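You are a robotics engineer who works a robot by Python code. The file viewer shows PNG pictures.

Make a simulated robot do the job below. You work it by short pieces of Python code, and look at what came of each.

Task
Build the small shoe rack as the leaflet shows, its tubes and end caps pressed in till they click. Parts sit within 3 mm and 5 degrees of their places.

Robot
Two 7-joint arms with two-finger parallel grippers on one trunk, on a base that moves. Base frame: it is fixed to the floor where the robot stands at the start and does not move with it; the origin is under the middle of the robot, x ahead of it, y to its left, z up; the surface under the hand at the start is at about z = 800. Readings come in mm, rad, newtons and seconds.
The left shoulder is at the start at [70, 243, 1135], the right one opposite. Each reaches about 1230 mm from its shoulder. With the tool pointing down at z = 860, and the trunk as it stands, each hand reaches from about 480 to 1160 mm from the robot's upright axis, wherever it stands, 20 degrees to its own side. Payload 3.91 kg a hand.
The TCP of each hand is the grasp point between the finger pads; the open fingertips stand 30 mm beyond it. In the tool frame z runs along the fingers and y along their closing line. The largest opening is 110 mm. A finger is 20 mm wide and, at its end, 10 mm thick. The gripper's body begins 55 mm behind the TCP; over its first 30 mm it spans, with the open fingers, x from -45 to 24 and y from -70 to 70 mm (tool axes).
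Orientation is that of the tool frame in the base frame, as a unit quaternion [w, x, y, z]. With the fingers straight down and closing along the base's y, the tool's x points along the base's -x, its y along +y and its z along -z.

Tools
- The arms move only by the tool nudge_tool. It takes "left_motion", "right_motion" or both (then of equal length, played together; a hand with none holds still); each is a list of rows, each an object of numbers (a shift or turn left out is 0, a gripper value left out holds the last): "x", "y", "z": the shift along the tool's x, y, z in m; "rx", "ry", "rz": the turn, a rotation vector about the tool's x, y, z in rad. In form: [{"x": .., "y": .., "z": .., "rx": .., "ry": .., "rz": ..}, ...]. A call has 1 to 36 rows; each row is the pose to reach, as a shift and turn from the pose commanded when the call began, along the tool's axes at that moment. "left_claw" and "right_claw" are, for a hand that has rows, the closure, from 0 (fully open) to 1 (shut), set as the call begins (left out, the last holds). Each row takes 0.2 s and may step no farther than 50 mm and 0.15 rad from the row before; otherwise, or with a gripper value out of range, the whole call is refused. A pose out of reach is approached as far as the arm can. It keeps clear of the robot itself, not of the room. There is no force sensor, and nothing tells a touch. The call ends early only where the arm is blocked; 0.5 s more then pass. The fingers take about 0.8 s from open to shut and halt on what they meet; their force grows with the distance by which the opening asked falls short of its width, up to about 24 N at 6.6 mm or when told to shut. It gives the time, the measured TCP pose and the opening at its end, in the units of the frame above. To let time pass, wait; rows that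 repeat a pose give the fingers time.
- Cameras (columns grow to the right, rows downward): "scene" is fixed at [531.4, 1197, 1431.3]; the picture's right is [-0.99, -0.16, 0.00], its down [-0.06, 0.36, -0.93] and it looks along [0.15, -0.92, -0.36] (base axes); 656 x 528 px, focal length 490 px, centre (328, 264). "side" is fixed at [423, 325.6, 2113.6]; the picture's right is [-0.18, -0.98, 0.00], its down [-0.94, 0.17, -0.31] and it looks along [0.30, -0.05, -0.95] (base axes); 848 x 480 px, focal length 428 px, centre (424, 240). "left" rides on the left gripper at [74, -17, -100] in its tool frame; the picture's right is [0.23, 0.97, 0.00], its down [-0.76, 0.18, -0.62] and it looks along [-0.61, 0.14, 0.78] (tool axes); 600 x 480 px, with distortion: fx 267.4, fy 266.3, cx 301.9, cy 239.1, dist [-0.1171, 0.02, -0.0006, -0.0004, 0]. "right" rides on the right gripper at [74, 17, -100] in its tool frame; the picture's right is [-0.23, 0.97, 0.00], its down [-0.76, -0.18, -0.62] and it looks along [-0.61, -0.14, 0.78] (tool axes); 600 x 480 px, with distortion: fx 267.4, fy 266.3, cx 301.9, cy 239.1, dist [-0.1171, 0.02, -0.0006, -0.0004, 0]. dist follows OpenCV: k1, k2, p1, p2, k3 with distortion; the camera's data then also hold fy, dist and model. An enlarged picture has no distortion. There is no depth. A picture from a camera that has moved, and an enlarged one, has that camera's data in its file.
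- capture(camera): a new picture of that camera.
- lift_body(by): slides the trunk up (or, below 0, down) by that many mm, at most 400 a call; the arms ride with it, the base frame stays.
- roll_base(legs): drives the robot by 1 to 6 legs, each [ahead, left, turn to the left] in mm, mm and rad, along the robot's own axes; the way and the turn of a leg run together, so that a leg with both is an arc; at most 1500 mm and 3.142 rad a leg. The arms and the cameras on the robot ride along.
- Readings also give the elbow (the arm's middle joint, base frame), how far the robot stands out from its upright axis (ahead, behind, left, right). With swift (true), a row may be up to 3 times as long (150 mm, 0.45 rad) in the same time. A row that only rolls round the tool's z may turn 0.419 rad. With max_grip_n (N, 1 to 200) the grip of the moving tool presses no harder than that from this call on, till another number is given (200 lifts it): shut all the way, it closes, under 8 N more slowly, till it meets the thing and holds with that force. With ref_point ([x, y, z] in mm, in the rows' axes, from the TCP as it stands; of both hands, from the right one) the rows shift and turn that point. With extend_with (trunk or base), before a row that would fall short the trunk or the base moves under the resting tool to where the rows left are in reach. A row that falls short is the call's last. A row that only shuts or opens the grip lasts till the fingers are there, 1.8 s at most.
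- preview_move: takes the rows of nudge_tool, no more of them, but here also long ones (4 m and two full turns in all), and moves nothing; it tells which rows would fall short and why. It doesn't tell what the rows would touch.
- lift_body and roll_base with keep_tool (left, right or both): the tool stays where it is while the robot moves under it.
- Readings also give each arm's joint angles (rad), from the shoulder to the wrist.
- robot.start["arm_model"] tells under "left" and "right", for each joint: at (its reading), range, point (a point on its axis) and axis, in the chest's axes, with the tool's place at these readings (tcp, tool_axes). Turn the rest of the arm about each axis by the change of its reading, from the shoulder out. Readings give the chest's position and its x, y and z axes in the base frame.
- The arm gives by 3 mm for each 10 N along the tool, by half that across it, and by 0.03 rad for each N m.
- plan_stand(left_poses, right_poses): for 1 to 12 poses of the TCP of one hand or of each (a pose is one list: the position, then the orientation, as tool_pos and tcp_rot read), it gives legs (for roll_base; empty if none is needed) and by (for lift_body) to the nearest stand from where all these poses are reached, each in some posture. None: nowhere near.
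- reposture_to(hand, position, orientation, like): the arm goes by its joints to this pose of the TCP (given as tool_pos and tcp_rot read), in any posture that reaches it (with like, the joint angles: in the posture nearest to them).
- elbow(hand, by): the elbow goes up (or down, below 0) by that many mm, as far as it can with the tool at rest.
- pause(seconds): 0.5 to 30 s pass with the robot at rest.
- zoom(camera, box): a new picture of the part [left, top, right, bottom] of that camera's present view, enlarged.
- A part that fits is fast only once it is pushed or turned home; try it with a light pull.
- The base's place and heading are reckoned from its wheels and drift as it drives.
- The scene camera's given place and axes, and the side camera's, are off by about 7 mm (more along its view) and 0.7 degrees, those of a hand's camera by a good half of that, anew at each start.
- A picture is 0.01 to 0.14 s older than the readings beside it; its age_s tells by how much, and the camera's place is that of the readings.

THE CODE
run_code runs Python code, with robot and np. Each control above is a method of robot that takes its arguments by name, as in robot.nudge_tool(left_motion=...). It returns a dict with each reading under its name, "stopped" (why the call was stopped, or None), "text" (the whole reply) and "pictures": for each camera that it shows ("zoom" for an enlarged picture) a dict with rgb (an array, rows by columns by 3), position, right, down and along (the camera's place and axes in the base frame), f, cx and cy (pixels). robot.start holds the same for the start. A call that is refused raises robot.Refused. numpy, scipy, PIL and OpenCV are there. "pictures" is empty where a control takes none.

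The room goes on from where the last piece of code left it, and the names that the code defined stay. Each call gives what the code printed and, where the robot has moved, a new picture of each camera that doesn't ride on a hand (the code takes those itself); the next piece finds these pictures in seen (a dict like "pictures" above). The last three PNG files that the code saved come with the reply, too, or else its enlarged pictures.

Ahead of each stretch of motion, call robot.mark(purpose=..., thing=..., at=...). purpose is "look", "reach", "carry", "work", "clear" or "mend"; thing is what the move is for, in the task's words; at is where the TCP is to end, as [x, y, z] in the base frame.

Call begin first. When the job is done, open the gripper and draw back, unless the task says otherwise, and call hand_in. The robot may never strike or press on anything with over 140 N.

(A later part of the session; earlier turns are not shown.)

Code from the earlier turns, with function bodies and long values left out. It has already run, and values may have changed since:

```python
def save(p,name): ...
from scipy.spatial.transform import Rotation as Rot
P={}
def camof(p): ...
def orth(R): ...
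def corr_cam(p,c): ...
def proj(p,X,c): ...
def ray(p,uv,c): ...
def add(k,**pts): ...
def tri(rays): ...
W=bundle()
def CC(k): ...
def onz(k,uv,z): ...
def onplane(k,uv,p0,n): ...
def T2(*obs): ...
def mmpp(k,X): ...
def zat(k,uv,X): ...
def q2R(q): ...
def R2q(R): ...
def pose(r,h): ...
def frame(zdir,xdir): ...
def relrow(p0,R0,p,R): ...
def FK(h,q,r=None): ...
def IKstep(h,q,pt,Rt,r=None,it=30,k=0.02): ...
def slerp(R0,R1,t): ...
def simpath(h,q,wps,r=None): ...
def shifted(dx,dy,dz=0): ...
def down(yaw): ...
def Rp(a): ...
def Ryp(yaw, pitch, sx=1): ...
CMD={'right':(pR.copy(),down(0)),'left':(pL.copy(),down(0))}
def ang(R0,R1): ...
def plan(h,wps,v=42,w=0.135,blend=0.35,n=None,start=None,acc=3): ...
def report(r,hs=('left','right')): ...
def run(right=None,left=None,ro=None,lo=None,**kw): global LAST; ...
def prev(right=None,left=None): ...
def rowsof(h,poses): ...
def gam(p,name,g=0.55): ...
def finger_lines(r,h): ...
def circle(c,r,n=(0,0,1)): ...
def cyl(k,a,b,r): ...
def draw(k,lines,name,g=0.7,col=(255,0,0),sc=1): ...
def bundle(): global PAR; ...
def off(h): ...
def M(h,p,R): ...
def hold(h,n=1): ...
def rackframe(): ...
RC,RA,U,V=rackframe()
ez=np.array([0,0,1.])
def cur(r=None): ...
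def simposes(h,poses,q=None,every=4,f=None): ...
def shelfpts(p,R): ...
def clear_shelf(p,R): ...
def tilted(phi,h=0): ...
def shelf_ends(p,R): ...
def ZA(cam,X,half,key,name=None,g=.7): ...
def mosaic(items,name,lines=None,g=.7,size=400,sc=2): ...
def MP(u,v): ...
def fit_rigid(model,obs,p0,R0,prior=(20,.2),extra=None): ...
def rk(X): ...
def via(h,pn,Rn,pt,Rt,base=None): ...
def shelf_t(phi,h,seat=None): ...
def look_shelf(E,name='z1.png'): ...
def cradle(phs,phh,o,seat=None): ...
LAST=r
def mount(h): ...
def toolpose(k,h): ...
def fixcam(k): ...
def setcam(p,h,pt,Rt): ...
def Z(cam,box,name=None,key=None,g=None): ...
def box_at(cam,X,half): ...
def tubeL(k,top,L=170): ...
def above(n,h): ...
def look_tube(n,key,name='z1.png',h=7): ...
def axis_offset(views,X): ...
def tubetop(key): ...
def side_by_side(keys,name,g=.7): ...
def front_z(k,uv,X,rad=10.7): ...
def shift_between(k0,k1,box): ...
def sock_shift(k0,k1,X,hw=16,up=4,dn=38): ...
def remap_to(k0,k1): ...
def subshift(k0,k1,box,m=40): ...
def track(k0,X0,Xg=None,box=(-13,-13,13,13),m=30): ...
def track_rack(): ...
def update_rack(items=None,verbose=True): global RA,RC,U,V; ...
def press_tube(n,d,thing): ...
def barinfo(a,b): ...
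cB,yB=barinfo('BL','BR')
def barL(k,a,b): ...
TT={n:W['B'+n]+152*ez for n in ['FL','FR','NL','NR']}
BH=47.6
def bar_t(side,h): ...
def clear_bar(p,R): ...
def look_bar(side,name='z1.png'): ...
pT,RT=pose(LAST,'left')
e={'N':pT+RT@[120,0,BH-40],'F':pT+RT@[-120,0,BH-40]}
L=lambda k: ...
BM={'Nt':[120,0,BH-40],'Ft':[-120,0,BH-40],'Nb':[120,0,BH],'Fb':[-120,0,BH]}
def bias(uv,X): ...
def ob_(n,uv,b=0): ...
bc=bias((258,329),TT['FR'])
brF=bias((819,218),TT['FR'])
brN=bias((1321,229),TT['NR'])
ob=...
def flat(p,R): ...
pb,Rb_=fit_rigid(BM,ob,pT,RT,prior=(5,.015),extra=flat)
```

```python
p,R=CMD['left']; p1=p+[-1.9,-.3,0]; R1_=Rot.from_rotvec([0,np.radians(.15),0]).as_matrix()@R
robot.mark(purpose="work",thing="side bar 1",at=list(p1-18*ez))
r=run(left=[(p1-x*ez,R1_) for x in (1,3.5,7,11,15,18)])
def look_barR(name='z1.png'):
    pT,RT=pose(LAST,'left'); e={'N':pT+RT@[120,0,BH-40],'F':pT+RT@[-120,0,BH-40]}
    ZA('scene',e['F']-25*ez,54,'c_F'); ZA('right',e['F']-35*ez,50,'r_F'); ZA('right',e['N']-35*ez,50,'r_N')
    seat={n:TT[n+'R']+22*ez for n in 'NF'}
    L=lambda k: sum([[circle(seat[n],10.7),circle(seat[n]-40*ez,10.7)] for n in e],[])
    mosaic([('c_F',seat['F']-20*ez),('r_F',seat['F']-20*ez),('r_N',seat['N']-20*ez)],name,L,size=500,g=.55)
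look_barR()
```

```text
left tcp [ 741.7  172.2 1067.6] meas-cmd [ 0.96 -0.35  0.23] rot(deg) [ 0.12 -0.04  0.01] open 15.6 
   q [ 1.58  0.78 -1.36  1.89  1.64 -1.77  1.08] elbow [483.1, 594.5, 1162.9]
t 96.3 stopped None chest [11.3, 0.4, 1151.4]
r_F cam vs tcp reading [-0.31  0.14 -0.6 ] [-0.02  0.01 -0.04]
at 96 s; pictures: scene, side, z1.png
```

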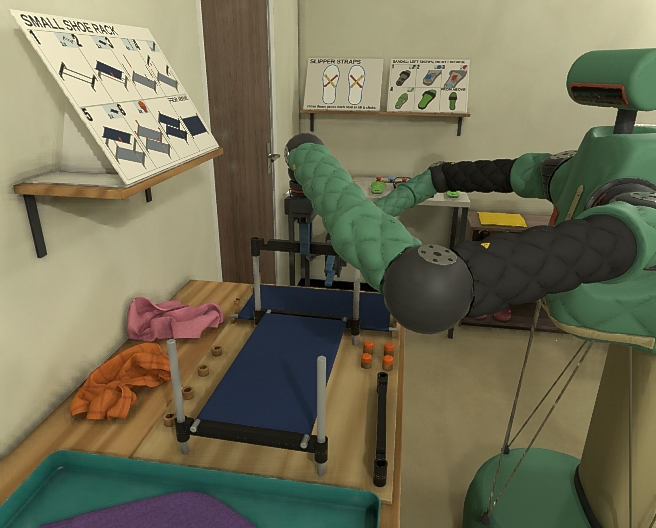

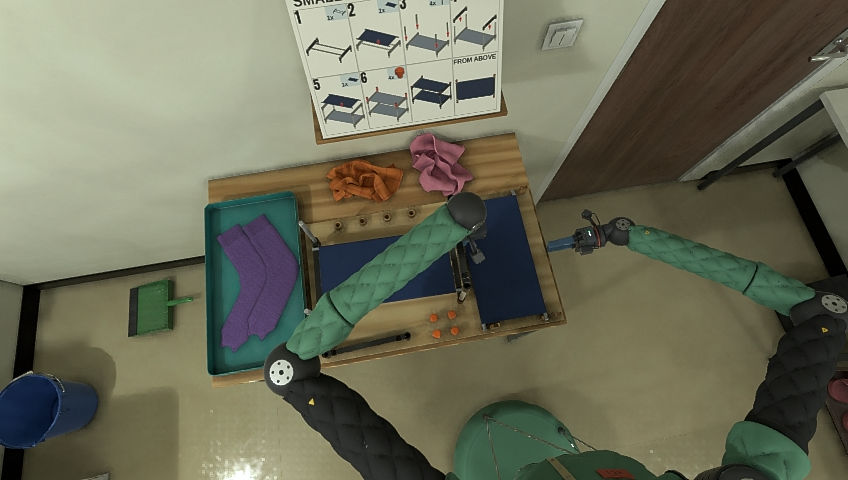

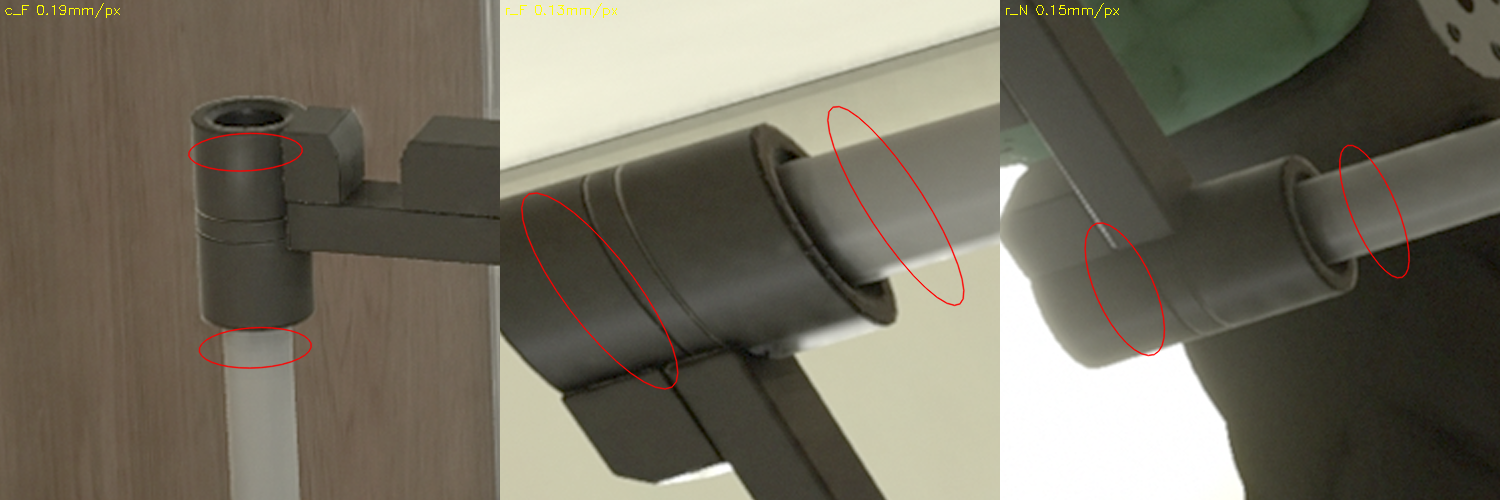

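```python
p,R=CMD['left']
Z('left',[230,100,380,220],None,'lh0')
robot.mark(purpose="work",thing="side bar 1",at=list(p-7.5*ez))
r=run(left=[(p-x*ez,R) for x in (3,7,11,14.5,17,18.5)])
Z('left',[230,100,380,220],None,'lh1'); side_by_side(['lh0','lh1'],'z2.png')
look_barR()
for k in ['c_F','r_F','r_N']: P[k+'p']=P[k]
```

```text
lh0 cam vs tcp reading [-0.66  1.48  1.35] [-0.11  0.08 -0.11]
left tcp [ 741.   173.  1059.5] meas-cmd [ 0.26  0.45 10.63] rot(deg) [-0.   -0.38  0.01] open 15.6 
   q [ 1.58  0.78 -1.38  1.88  1.63 -1.75  1.08] elbow [479.5, 595.3, 1161.0]
t 97.6 stopped None chest [10.2, 0.0, 1151.6]
lh1 cam vs tcp reading [-1.57  1.79  1.95] [ 0.06  0.13 -0.02]
r_F cam vs tcp reading [-0.33  0.13 -0.61] [ 0.   -0.03 -0.03]
at 98 s; pictures: scene, side, z2.png, z1.png
```

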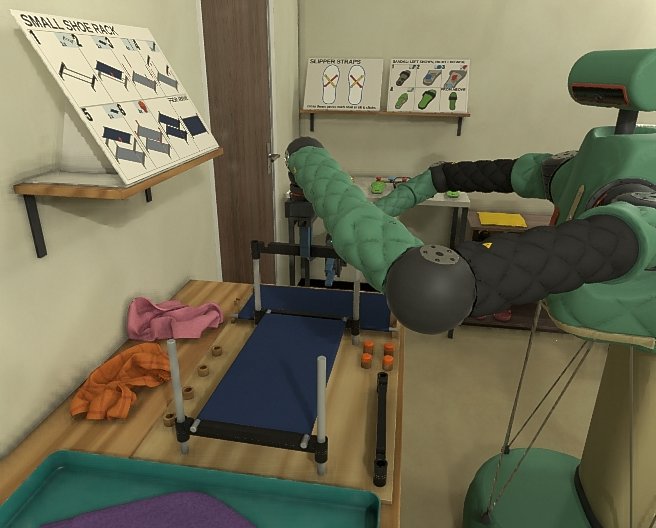

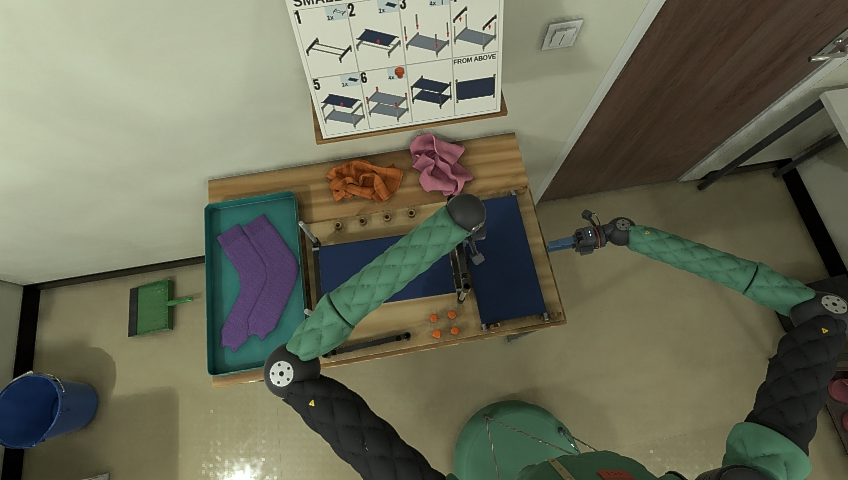

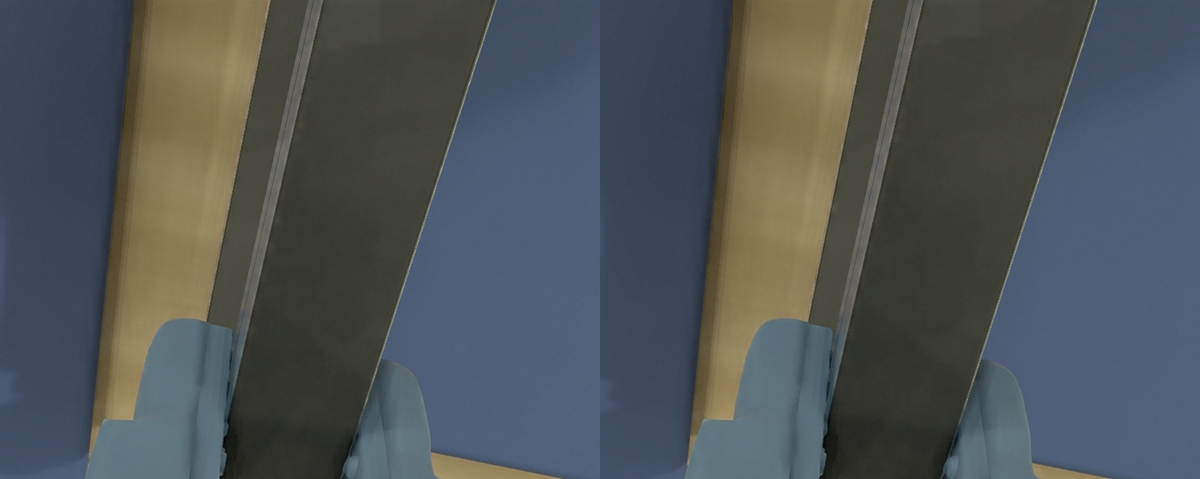

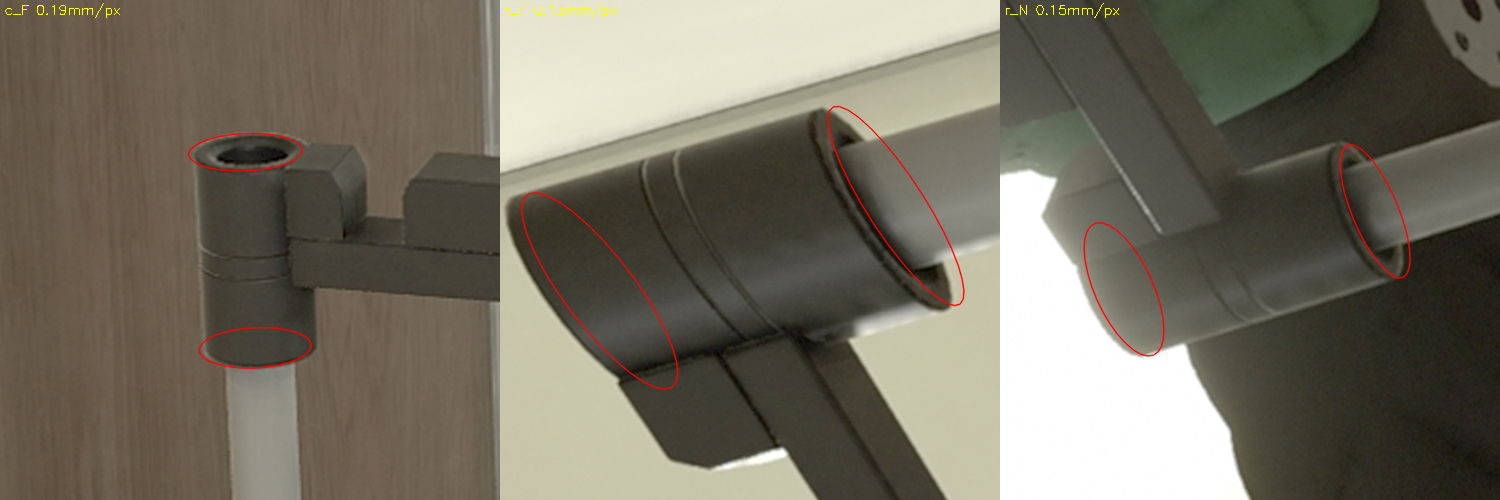

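```python
def snap(cam,pts,tag,half=50):
    for n,X in pts.items(): ZA(cam,X,half if cam!='scene' else 54,cam_letter[cam]+tag+n)
cam_letter={'side':'s','scene':'c','left':'l','right':'r'}
def moved(cam,pts,t0,t1,hw=14):
    out={}
    for n,X in pts.items():
        k0,k1=cam_letter[cam]+t0+n,cam_letter[cam]+t1+n; uv=proj(P[k0],X,CC(k0)); s=mmpp(k0,X)
        d,mx=subshift(k0,k1,[uv[0]-hw/s,uv[1]-hw/s,uv[0]+hw/s,uv[1]+hw/s],30)
        J=proj(P[k0],X+ez,CC(k0))-uv; out[n]=(round(float(d@J/(J@J)),2),mx)
    return out
pts={'barF':TT['FR']+14*ez,'barN':TT['NR']-10*ez,'baseF':W['BFR']-5*ez,'baseN':W['BNR']-5*ez}
ptsc={'barF':TT['FR']+14*ez,'baseF':W['BFR']-5*ez,'baseN':W['BNR']-5*ez}
snap('right',pts,'a'); snap('scene',ptsc,'a')
p,R=CMD['left']
robot.mark(purpose="work",thing="side bar 1",at=list(p+14*ez))
r=run(left=[(p+x*ez,R) for x in (4,9,12.5,14.5)])
snap('right',pts,'b'); snap('scene',ptsc,'b')
print('rose by',moved('right',pts,'a','b'),moved('scene',ptsc,'a','b'))
side_by_side(['rabarN','rbbarN'],'z1.png')
```

```text
left tcp [ 741.7  172.4 1062.6] meas-cmd [ 0.96 -0.15 -0.77] rot(deg) [0.23 0.08 0.01] open 15.6 
   q [ 1.58  0.78 -1.38  1.89  1.64 -1.76  1.08] elbow [480.2, 597.6, 1163.6]
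t 98.8 stopped None chest [11.0, -1.6, 1150.0]
rbbarF cam vs tcp reading [-0.4   0.15 -0.62] [ 0.07  0.   -0.05]
rose by {'barF': (2.39, 1.0), 'barN': (3.39, 0.98), 'baseF': (0.11, 1.0), 'baseN': (-0.02, 0.99)} {'barF': (2.39, 0.96), 'baseF': (0.07, 0.99), 'baseN': (0.08, 0.98)}
at 99 s; pictures: scene, side, z1.png
```

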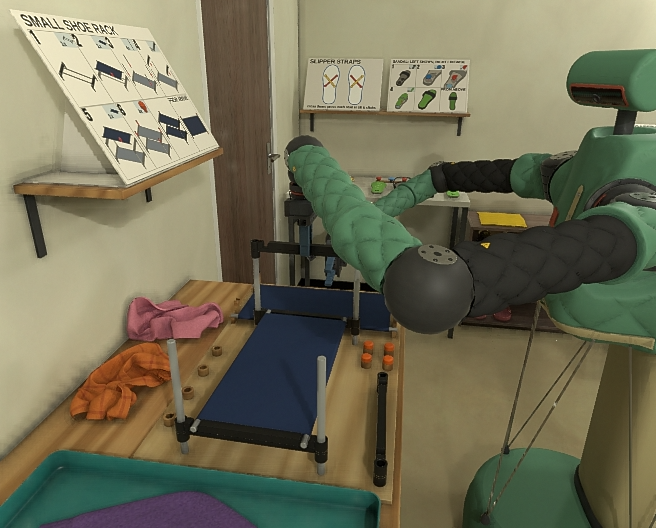

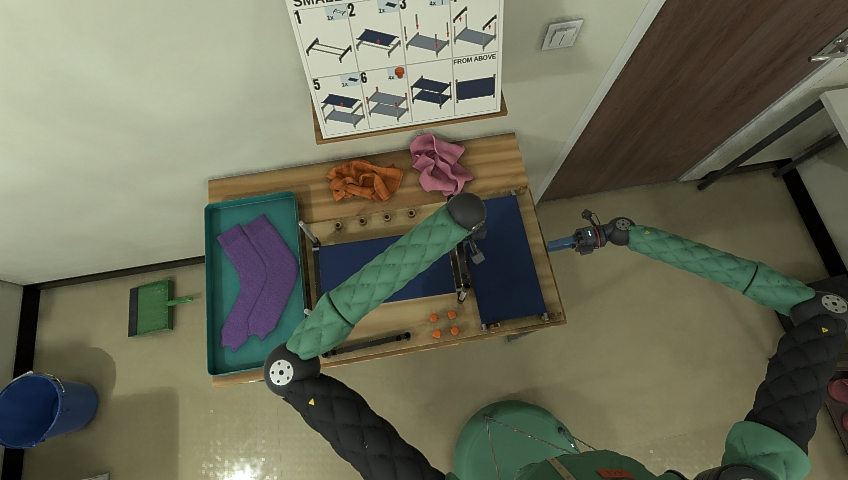

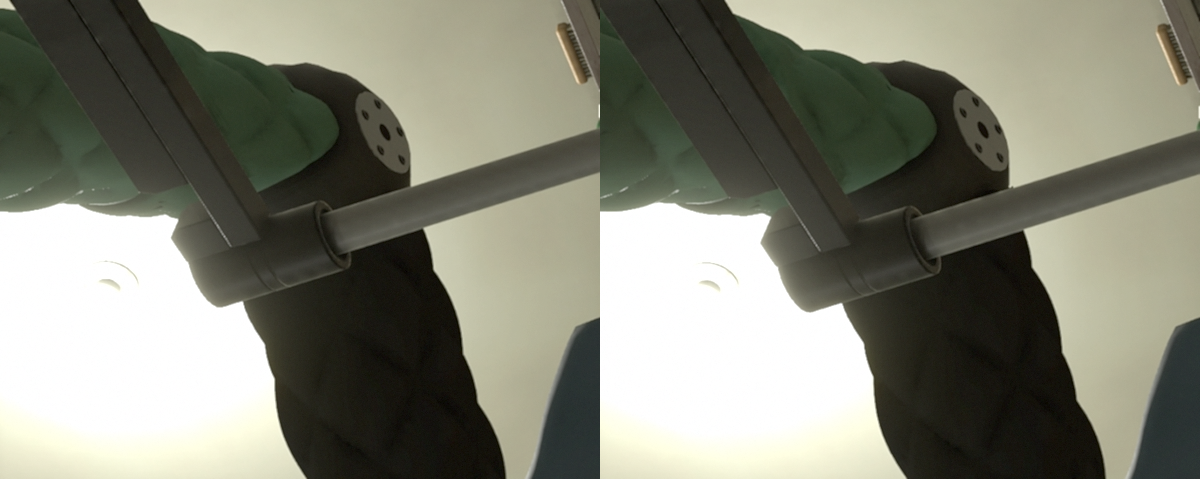

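```python
p,R=CMD['left']
robot.mark(purpose="work",thing="side bar 1",at=list(p+19*ez))
r=run(left=[(p+x*ez,R) for x in (4,10,16,19)])
pT,RT=pose(LAST,'left'); e={'N':pT+RT@[120,0,BH-40],'F':pT+RT@[-120,0,BH-40]}
ZA('scene',e['F']-25*ez,54,'c_F'); ZA('right',e['F']-35*ez,50,'r_F'); ZA('right',e['N']-35*ez,50,'r_N')
L=lambda k:[circle(TT[n],6.5) for n in ['FR','NR']]
mosaic([('c_F',TT['FR']),('r_F',TT['FR']),('r_N',TT['NR'])],'z1.png',L,size=500,g=.55)
```

```text
left tcp [ 740.5  172.4 1081.5] meas-cmd [-0.24 -0.15 -0.87] rot(deg) [0.12 0.08 0.01] open 15.6 
   q [ 1.6   0.77 -1.36  1.88  1.66 -1.78  1.09] elbow [480.8, 596.7, 1173.2]
t 99.8 stopped None chest [11.0, -1.6, 1150.1]
r_F cam vs tcp reading [-0.31  0.04 -0.6 ] [-0.02  0.01 -0.04]
at 100 s; pictures: scene, side, z1.png
```

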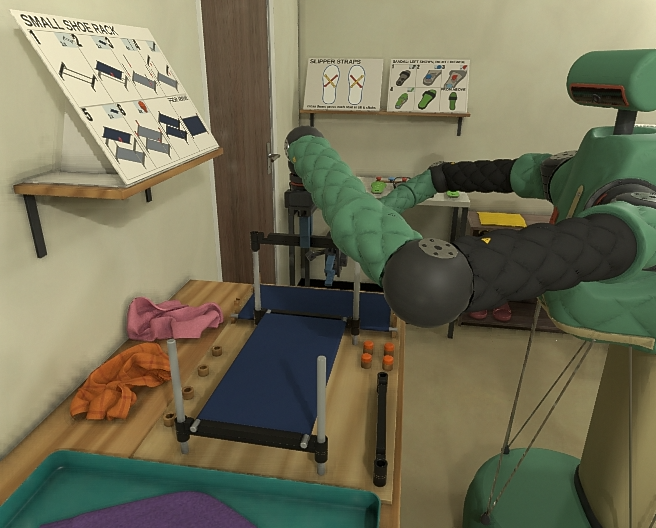

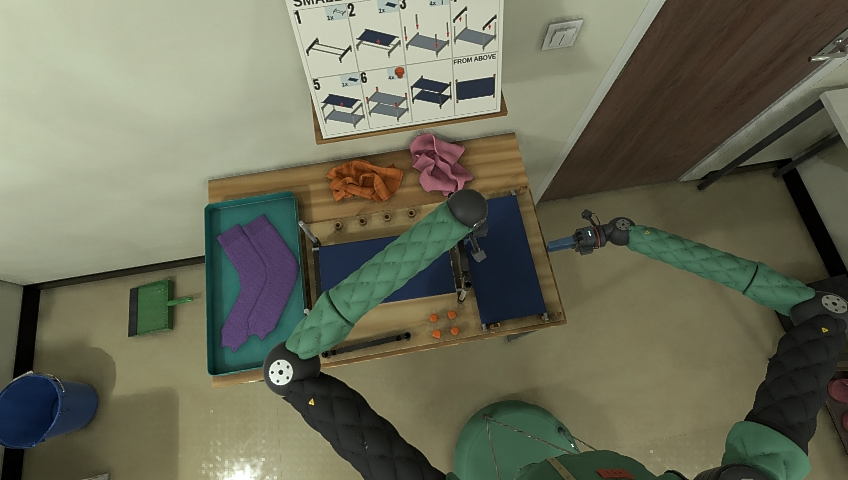

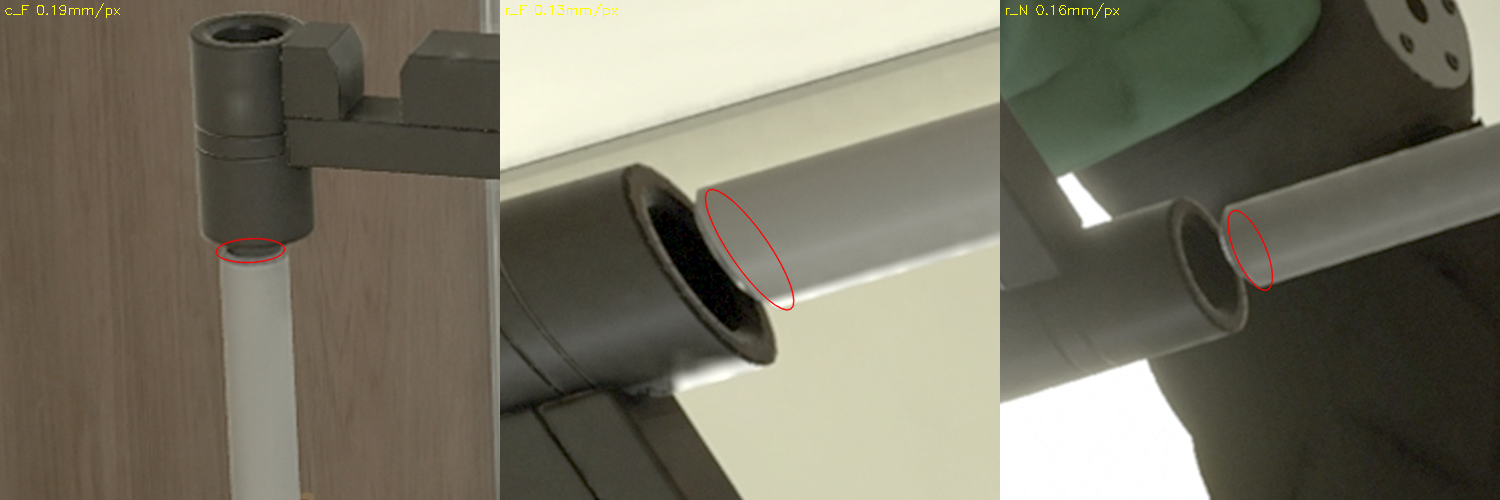

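```python
p,R=CMD['left']
robot.mark(purpose="work",thing="side bar 1",at=list(p-22.5*ez))
r=run(left=[(p-x*ez,R) for x in (2,6,12,18,23,28,33,37,39.5)])
snap('right',pts,'b'); snap('scene',ptsc,'b')
print('height against the first press',moved('right',pts,'a','b'),moved('scene',ptsc,'a','b'))
Z('left',[230,100,380,220],None,'lh1'); side_by_side(['lh0','lh1'],'z2.png')
```

```text
left tcp [ 740.8  172.5 1058.3] meas-cmd [ 0.06 -0.05 15.43] rot(deg) [-0.   -0.38  0.01] open 15.6 
   q [ 1.57  0.78 -1.38  1.88  1.62 -1.75  1.08] elbow [483.1, 597.3, 1162.4]
t 101.8 stopped None chest [8.6, -1.2, 1155.1]
rbbarF cam vs tcp reading [-0.24 -0.43 -2.48] [ 0.01 -0.02 -0.13]
height against the first press {'barF': (0.57, 0.99), 'barN': (0.2, 0.98), 'baseF': (0.06, 1.0), 'baseN': (0.09, 0.99)} {'barF': (0.12, 0.96), 'baseF': (0.09, 1.0), 'baseN': (0.19, 0.99)}
lh1 cam vs tcp reading [0.8  1.97 1.15] [ 0.15 -0.09 -0.  ]
at 102 s; pictures: scene, side, z2.png
```

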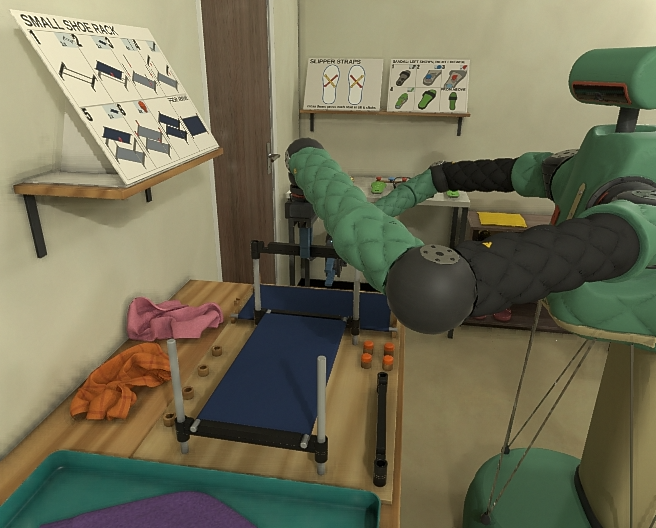

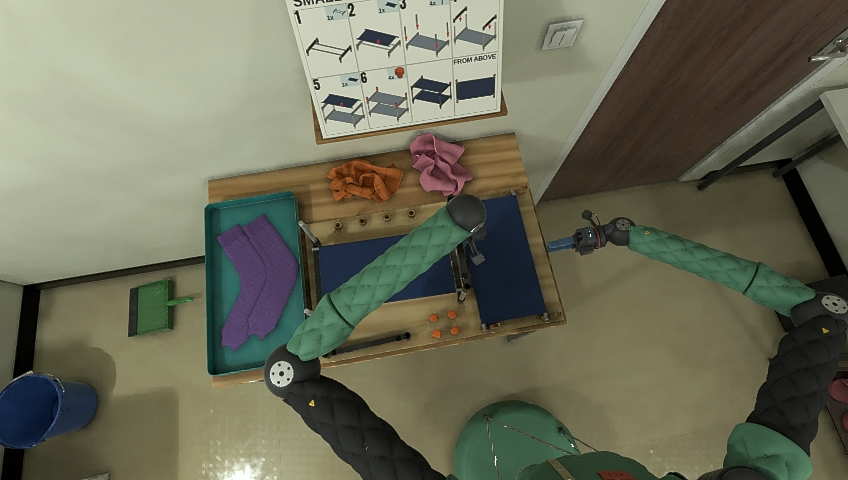

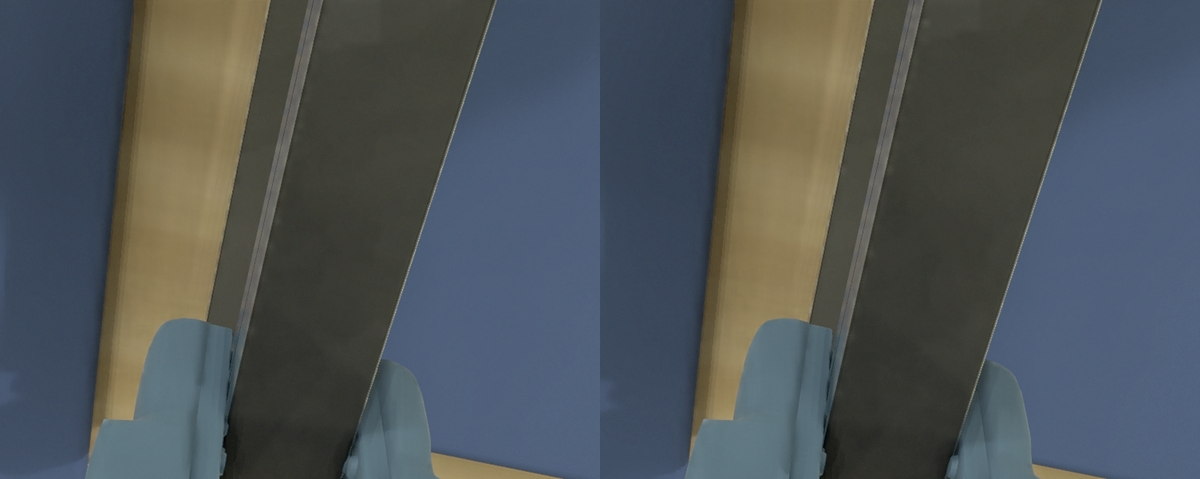

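```python
snap('right',pts,'a'); snap('scene',ptsc,'a')
p,R=CMD['left']
robot.mark(purpose="work",thing="side bar 1",at=list(p+19*ez))
r=run(left=[(p+x*ez,R) for x in (5,11,16,19)])
snap('right',pts,'b'); snap('scene',ptsc,'b')
print('rose by',moved('right',pts,'a','b'),moved('scene',ptsc,'a','b'))
side_by_side(['cabarF','cbbarF'],'z1.png')
```

```text
left tcp [ 741.7  171.6 1061.8] meas-cmd [ 0.96 -0.95 -0.07] rot(deg) [0.12 0.08 0.12] open 15.6 
   q [ 1.58  0.78 -1.38  1.89  1.63 -1.76  1.09] elbow [480.2, 596.2, 1164.8]
t 103.0 stopped None chest [11.2, -0.9, 1154.7]
rbbarF cam vs tcp reading [-0.98 -0.16 -1.39] [ 0.03 -0.02 -0.11]
rose by {'barF': (2.57, 1.0), 'barN': (4.16, 0.96), 'baseF': (0.0, 1.0), 'baseN': (-0.2, 0.97)} {'barF': (2.92, 0.95), 'baseF': (0.03, 0.99), 'baseN': (0.01, 0.98)}
at 103 s; pictures: scene, side, z1.png
```

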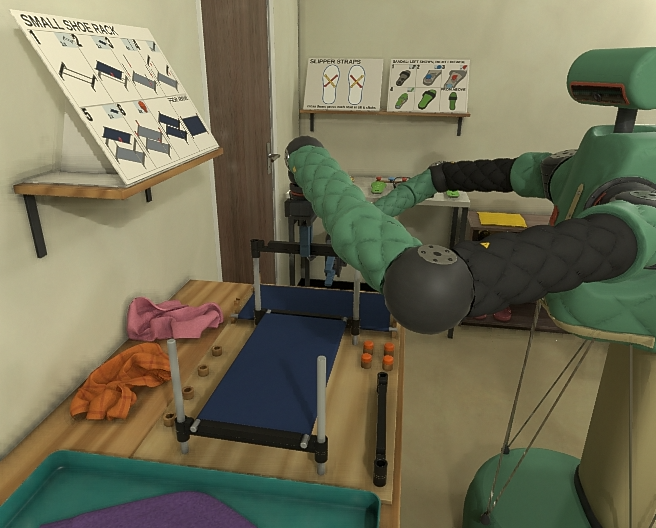

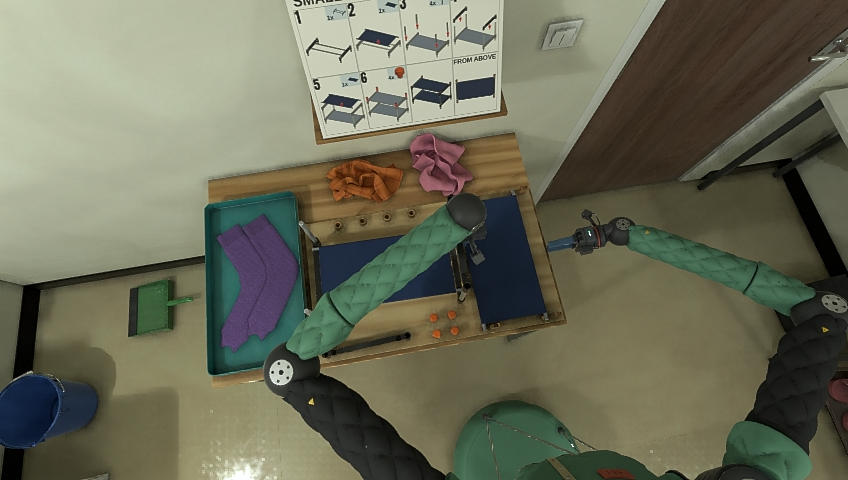

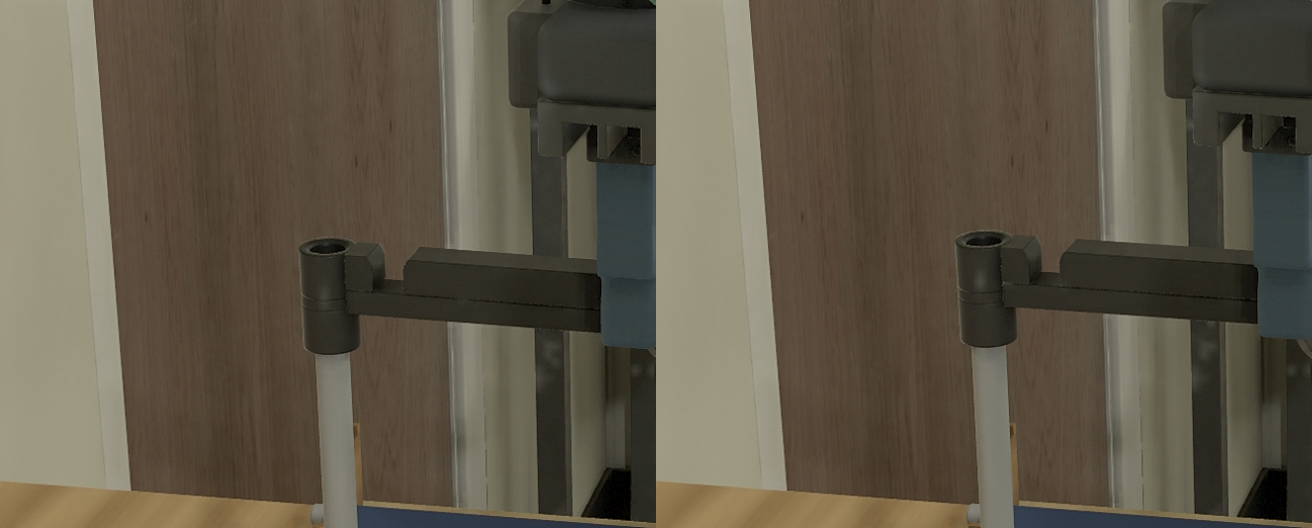

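```python
p,R=CMD['left']
robot.mark(purpose="work",thing="side bar 1",at=list(p-3.5*ez))
r=run(left=[(p-x*ez,R) for x in (2.5,5,6)])
p,R=CMD['left']
g=np.r_[cB[:2],856.]+[.6,0,0]
path=hold('left',2)+plan('left',[(p+[0,0,52],R),([640,340,1060],down(.75)),(g+[0,0,70],down(yB)),(g,down(yB))],v=36,blend=.35,acc=3)
print(np.array([x[0] for x in path]).round()); prev(left=path)
robot.mark(purpose="reach",thing="side bar 2",at=list(g))
r=run(left=path,lo=32)
Z('left',[150,0,450,300],None,'l9')
draw('l9',barL('l9',W['BL'],W['BR'])+finger_lines(LAST,'left'),'z1.png')
update_rack([('c1','BNL',(-13,6,13,45)),('c2','BFL',(-13,6,13,45))])
TT={n:W['B'+n]+152*ez for n in ['FL','FR','NL','NR']}
TS={n:TT[n]+22*ez for n in TT}
for n in TT: ZA('side',TS[n],70,'s_'+n); ZA('scene',TS[n],54,'c_'+n)
L=lambda k:[circle(TT[n],6.5) for n in ['FL','NL']]+[circle(TS[n],10.7) for n in ['FR','NR']]
mosaic([('s_FL',TT['FL']),('s_FR',TS['FR']),('s_NL',TT['NL']),('s_NR',TS['NR']),('c_FL',TT['FL']),('c_FR',TS['FR']),('c_NL',TT['NL']),('c_NR',TS['NR'])],'z2.png',L,size=300,sc=3)
```

```text
left tcp [ 740.8  172.3 1057.9] meas-cmd [ 0.06 -0.25  2.03] rot(deg) [-0.   -0.26  0.01] open 15.6 
   q [ 1.57  0.78 -1.38  1.89  1.62 -1.75  1.08] elbow [481.6, 599.6, 1162.1]
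t 103.7 stopped None chest [11.9, -0.6, 1154.2]
[[ 741.  173. 1056.]
 [ 741.  173. 1056.]
 [ 741.  173. 1067.]
 [ 741.  173. 1090.]
 [ 729.  193. 1102.]
 [ 712.  220. 1094.]
 [ 695.  248. 1086.]
 [ 679.  275. 1079.]
 [ 663.  302. 1070.]
 [ 647.  327. 1058.]
 [ 631.  350. 1044.]
 [ 616.  371. 1027.]
 [ 602.  391. 1007.]
 [ 588.  410.  987.]
 [ 573.  429.  968.]
 [ 559.  448.  948.]
 [ 546.  466.  924.]
 [ 543.  469.  890.]
 [ 543.  469.  867.]
 [ 543.  469.  856.]]
every row is in reach
left tcp [543.1 470.4 854.1] meas-cmd [-0.05  1.13 -1.9 ] rot(deg) [-0.24  0.08 -0.23] open 32.6 
   q [ 1.29  1.48 -1.52  2.22  1.41 -1.41  2.36] elbow [149.8, 778.6, 1135.3]
t 109.2 stopped None chest [8.4, 1.6, 1155.0]
l9 cam vs tcp reading [-1.07  1.6   1.67] [0.19 0.04 0.05]
c1 BNL [1.82 1.14 0.  ] 0.97
c2 BFL [ 1.8  -0.16  0.  ] 0.98
rack [748.12 377.46 878.77] -1.6780168311548682
at 109 s; pictures: scene, side, z1.png, z2.png
```

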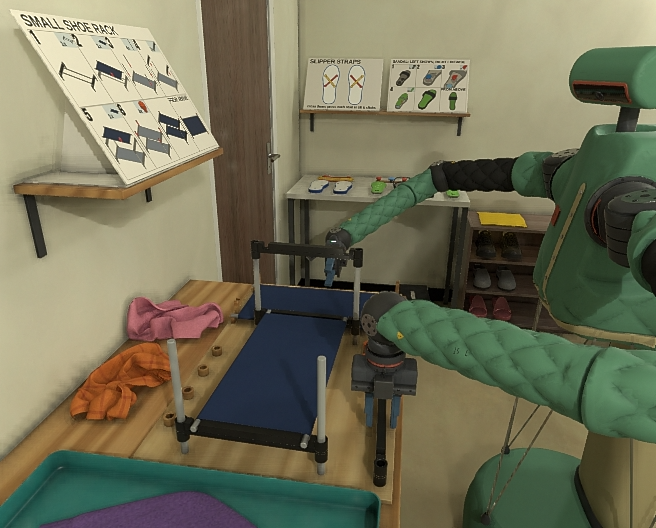

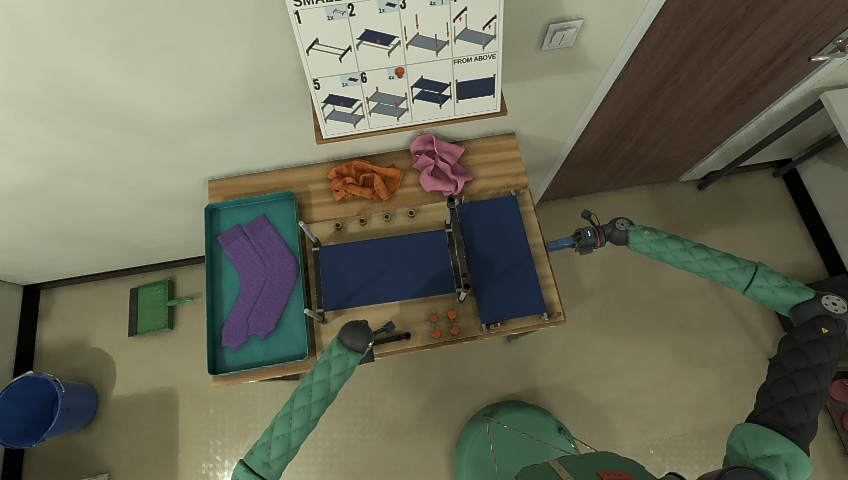

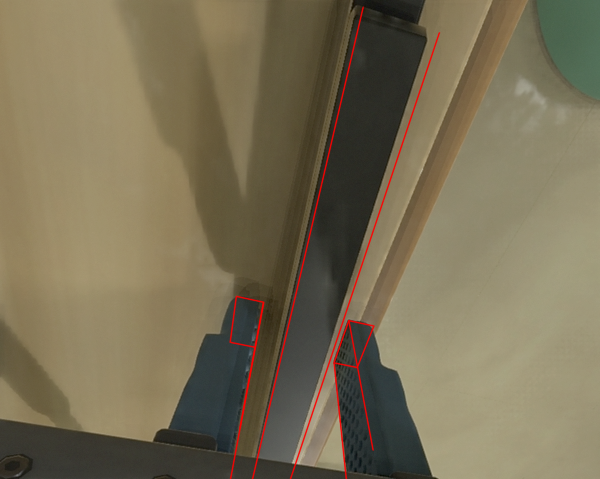

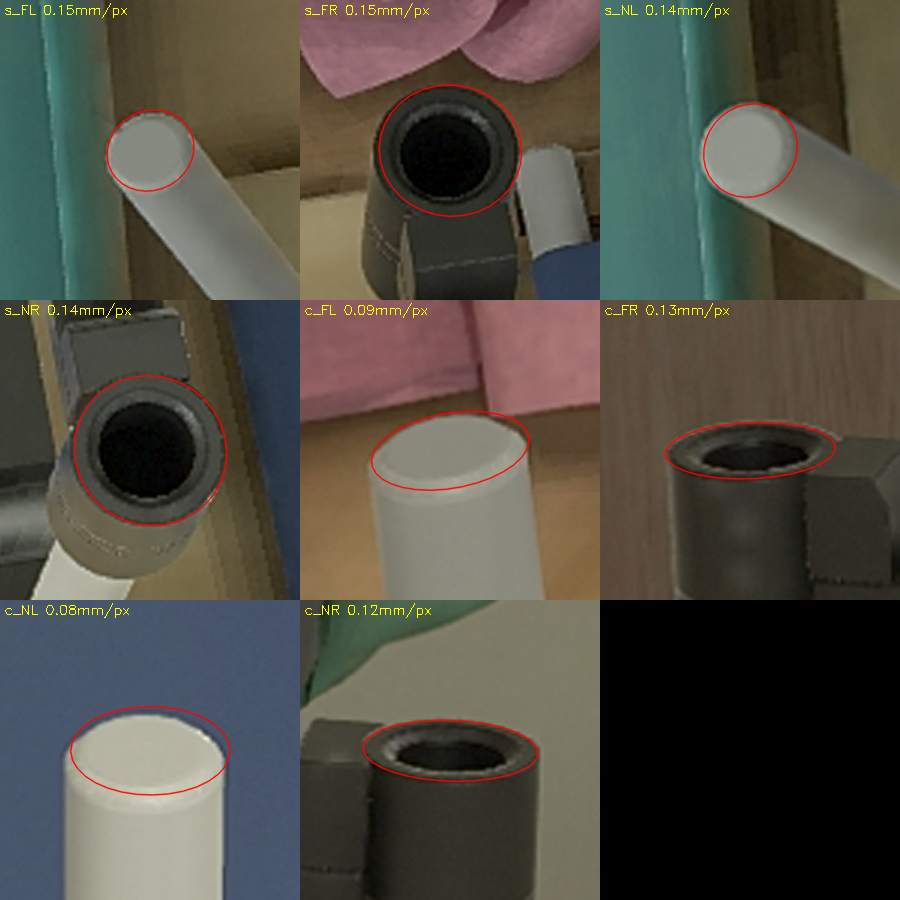

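```python
robot.mark(purpose="reach",thing="side bar 2",at=list(g))
r=run(left=hold('left',2),lo=0)
a=bar_t('L',7)+[-1,-.5,-.5]; Rb=down(RA)
path=plan('left',[(g+[0,0,60],down(yB)),([575,450,1020],down(1.3)),([640,475,1100],down(.75)),(a+[-15,-30,16],down(RA+.1)),(a,Rb)],v=34,w=.13,blend=.4)
simposes('left',path,every=1,f=clear_bar); prev(left=path)
```

```text
left tcp [543.8 469.  856.3] meas-cmd [ 0.65 -0.27  0.3 ] rot(deg) [-0.33  0.16 -0.23] open 15.6 
   q [ 1.29  1.48 -1.51  2.22  1.42 -1.41  2.36] elbow [153.1, 779.5, 1137.3]
t 111.0 stopped None chest [8.4, 1.6, 1155.0]
0 [543. 469. 867.] [ 1.3   1.49 -1.5   2.23  1.43 -1.42  2.36] 0.0 [ 158.  779. 1135.] 78
1 [543. 469. 888.] [ 1.32  1.5  -1.47  2.24  1.46 -1.46  2.36] 0.0 [ 155.  780. 1138.] 78
2 [546. 468. 921.] [ 1.35  1.5  -1.44  2.24  1.51 -1.51  2.34] 0.0 [ 156.  780. 1142.] 73
3 [554. 463. 952.] [ 1.39  1.48 -1.4   2.24  1.55 -1.57  2.26] 0.0 [ 166.  778. 1144.] 54
4 [563. 457. 982.] [ 1.42  1.45 -1.37  2.22  1.59 -1.62  2.18] 0.0 [ 179.  776. 1147.] 35
5 [ 575.  454. 1012.] [ 1.46  1.43 -1.34  2.2   1.63 -1.67  2.07] 0.0 [ 193.  773. 1150.] 14
6 [ 589.  456. 1037.] [ 1.49  1.4  -1.33  2.16  1.65 -1.71  1.94] 0.0 [ 207.  770. 1153.] 2
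7 [ 604.  461. 1056.] [ 1.51  1.38 -1.32  2.12  1.67 -1.74  1.8 ] 0.0 [ 218.  767. 1156.] 18
8 [ 619.  467. 1073.] [ 1.54  1.36 -1.31  2.07  1.68 -1.77  1.66] 0.0 [ 229.  764. 1159.] 42
9 [ 634.  474. 1087.] [ 1.56  1.34 -1.31  2.03  1.68 -1.8   1.51] 0.0 [ 240.  761. 1162.] 60
10 [ 650.  484. 1096.] [ 1.58  1.32 -1.31  1.98  1.68 -1.81  1.36] 0.0 [ 249.  758. 1165.] 74
11 [ 668.  497. 1100.] [ 1.59  1.3  -1.32  1.93  1.67 -1.81  1.2 ] 0.0 [ 257.  755. 1166.] 79
12 [ 686.  511. 1100.] [ 1.6   1.29 -1.34  1.87  1.66 -1.81  1.03] 0.0 [ 265.  752. 1168.] 68
13 [ 703.  525. 1101.] [ 1.6   1.27 -1.35  1.82  1.65 -1.81  0.87] 0.0 [ 273.  749. 1169.] 47
14 [ 721.  539. 1101.] [ 1.61  1.25 -1.36  1.76  1.63 -1.81  0.7 ] 0.0 [ 282.  746. 1170.] 31
15 [ 739.  556. 1098.] [ 1.62  1.24 -1.38  1.7   1.62 -1.8   0.53] 0.0 [ 290.  742. 1172.] 20
16 [ 749.  573. 1090.] [ 1.62  1.24 -1.4   1.66  1.61 -1.79  0.43] 0.0 [ 290.  742. 1171.] 11
17 [ 753.  582. 1085.] [ 1.62  1.24 -1.41  1.64  1.61 -1.78  0.38] 0.0 [ 290.  742. 1171.] 6
every row is in reach
at 111 s; pictures: scene, side
```

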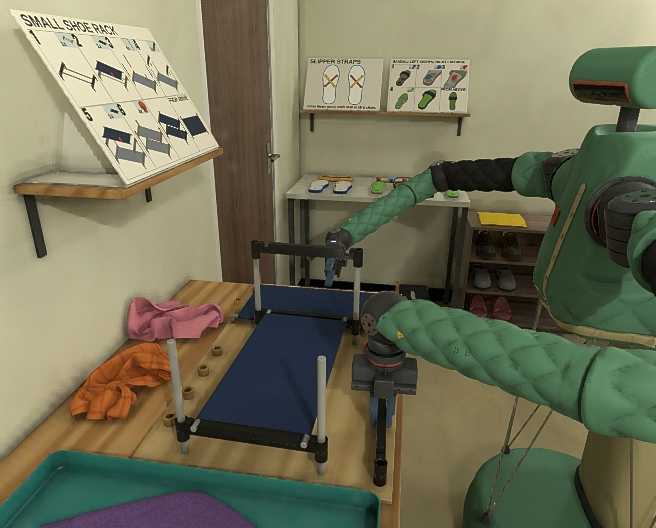

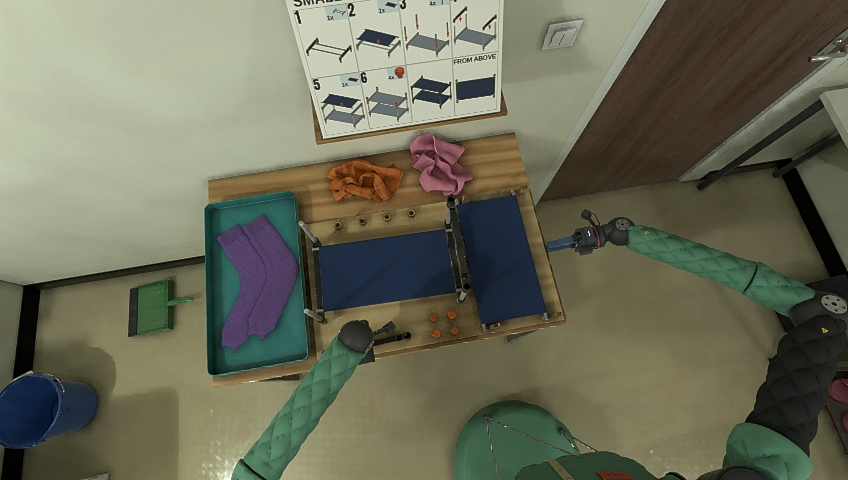

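```python
path=plan('left',[(g+[0,0,50],down(yB)),([570,425,1020],down(1.3)),([640,450,1100],down(.75)),(a+[-15,-35,16],down(RA+.1)),(a,Rb)],v=34,w=.13,blend=.4)
cl=[clear_bar(*x) for x in path]; print(cl); assert min(cl[:-3])>15
robot.mark(purpose="carry",thing="side bar 2",at=list(a))
r=run(left=path)
pT,RT=pose(LAST,'left'); e={'N':pT+RT@[120,0,BH-40],'F':pT+RT@[-120,0,BH-40]}
for n in e: ZA('side',e[n],70,'s_'+n); ZA('scene',e[n]-25*ez,54,'c_'+n); ZA('right',e[n]-35*ez,50,'r_'+n)
L=lambda k: sum([[circle(e[n],10.7),circle(e[n]-40*ez,10.7),circle(TT[n+'L'],6.5)] for n in e],[])
mosaic([('c_F',e['F']-25*ez),('s_F',e['F']-20*ez),('r_F',e['F']-35*ez),('c_N',e['N']-25*ez),('s_N',e['N']-20*ez),('r_N',e['N']-35*ez)],'z1.png',None,size=500,g=.6)
```

```text
[78, 78, 70, 54, 43, 31, 26, 35, 56, 77, 91, 95, 71, 50, 33, 20, 11, 6]
left tcp [ 752.8  581.5 1084.3] meas-cmd [-0.33 -0.51 -0.57] rot(deg) [ 0.11 -0.12 -0.04] open 15.6 
   q [ 1.48  1.23 -1.21  1.65  1.55 -1.83  0.38] elbow [287.0, 741.9, 1148.8]
t 115.0 stopped None chest [9.9, 2.2, 1155.3]
r_N cam vs tcp reading [ 0.29  0.87 -0.68] [-0.04 -0.14  0.03]
at 115 s; pictures: scene, side, z1.png
```

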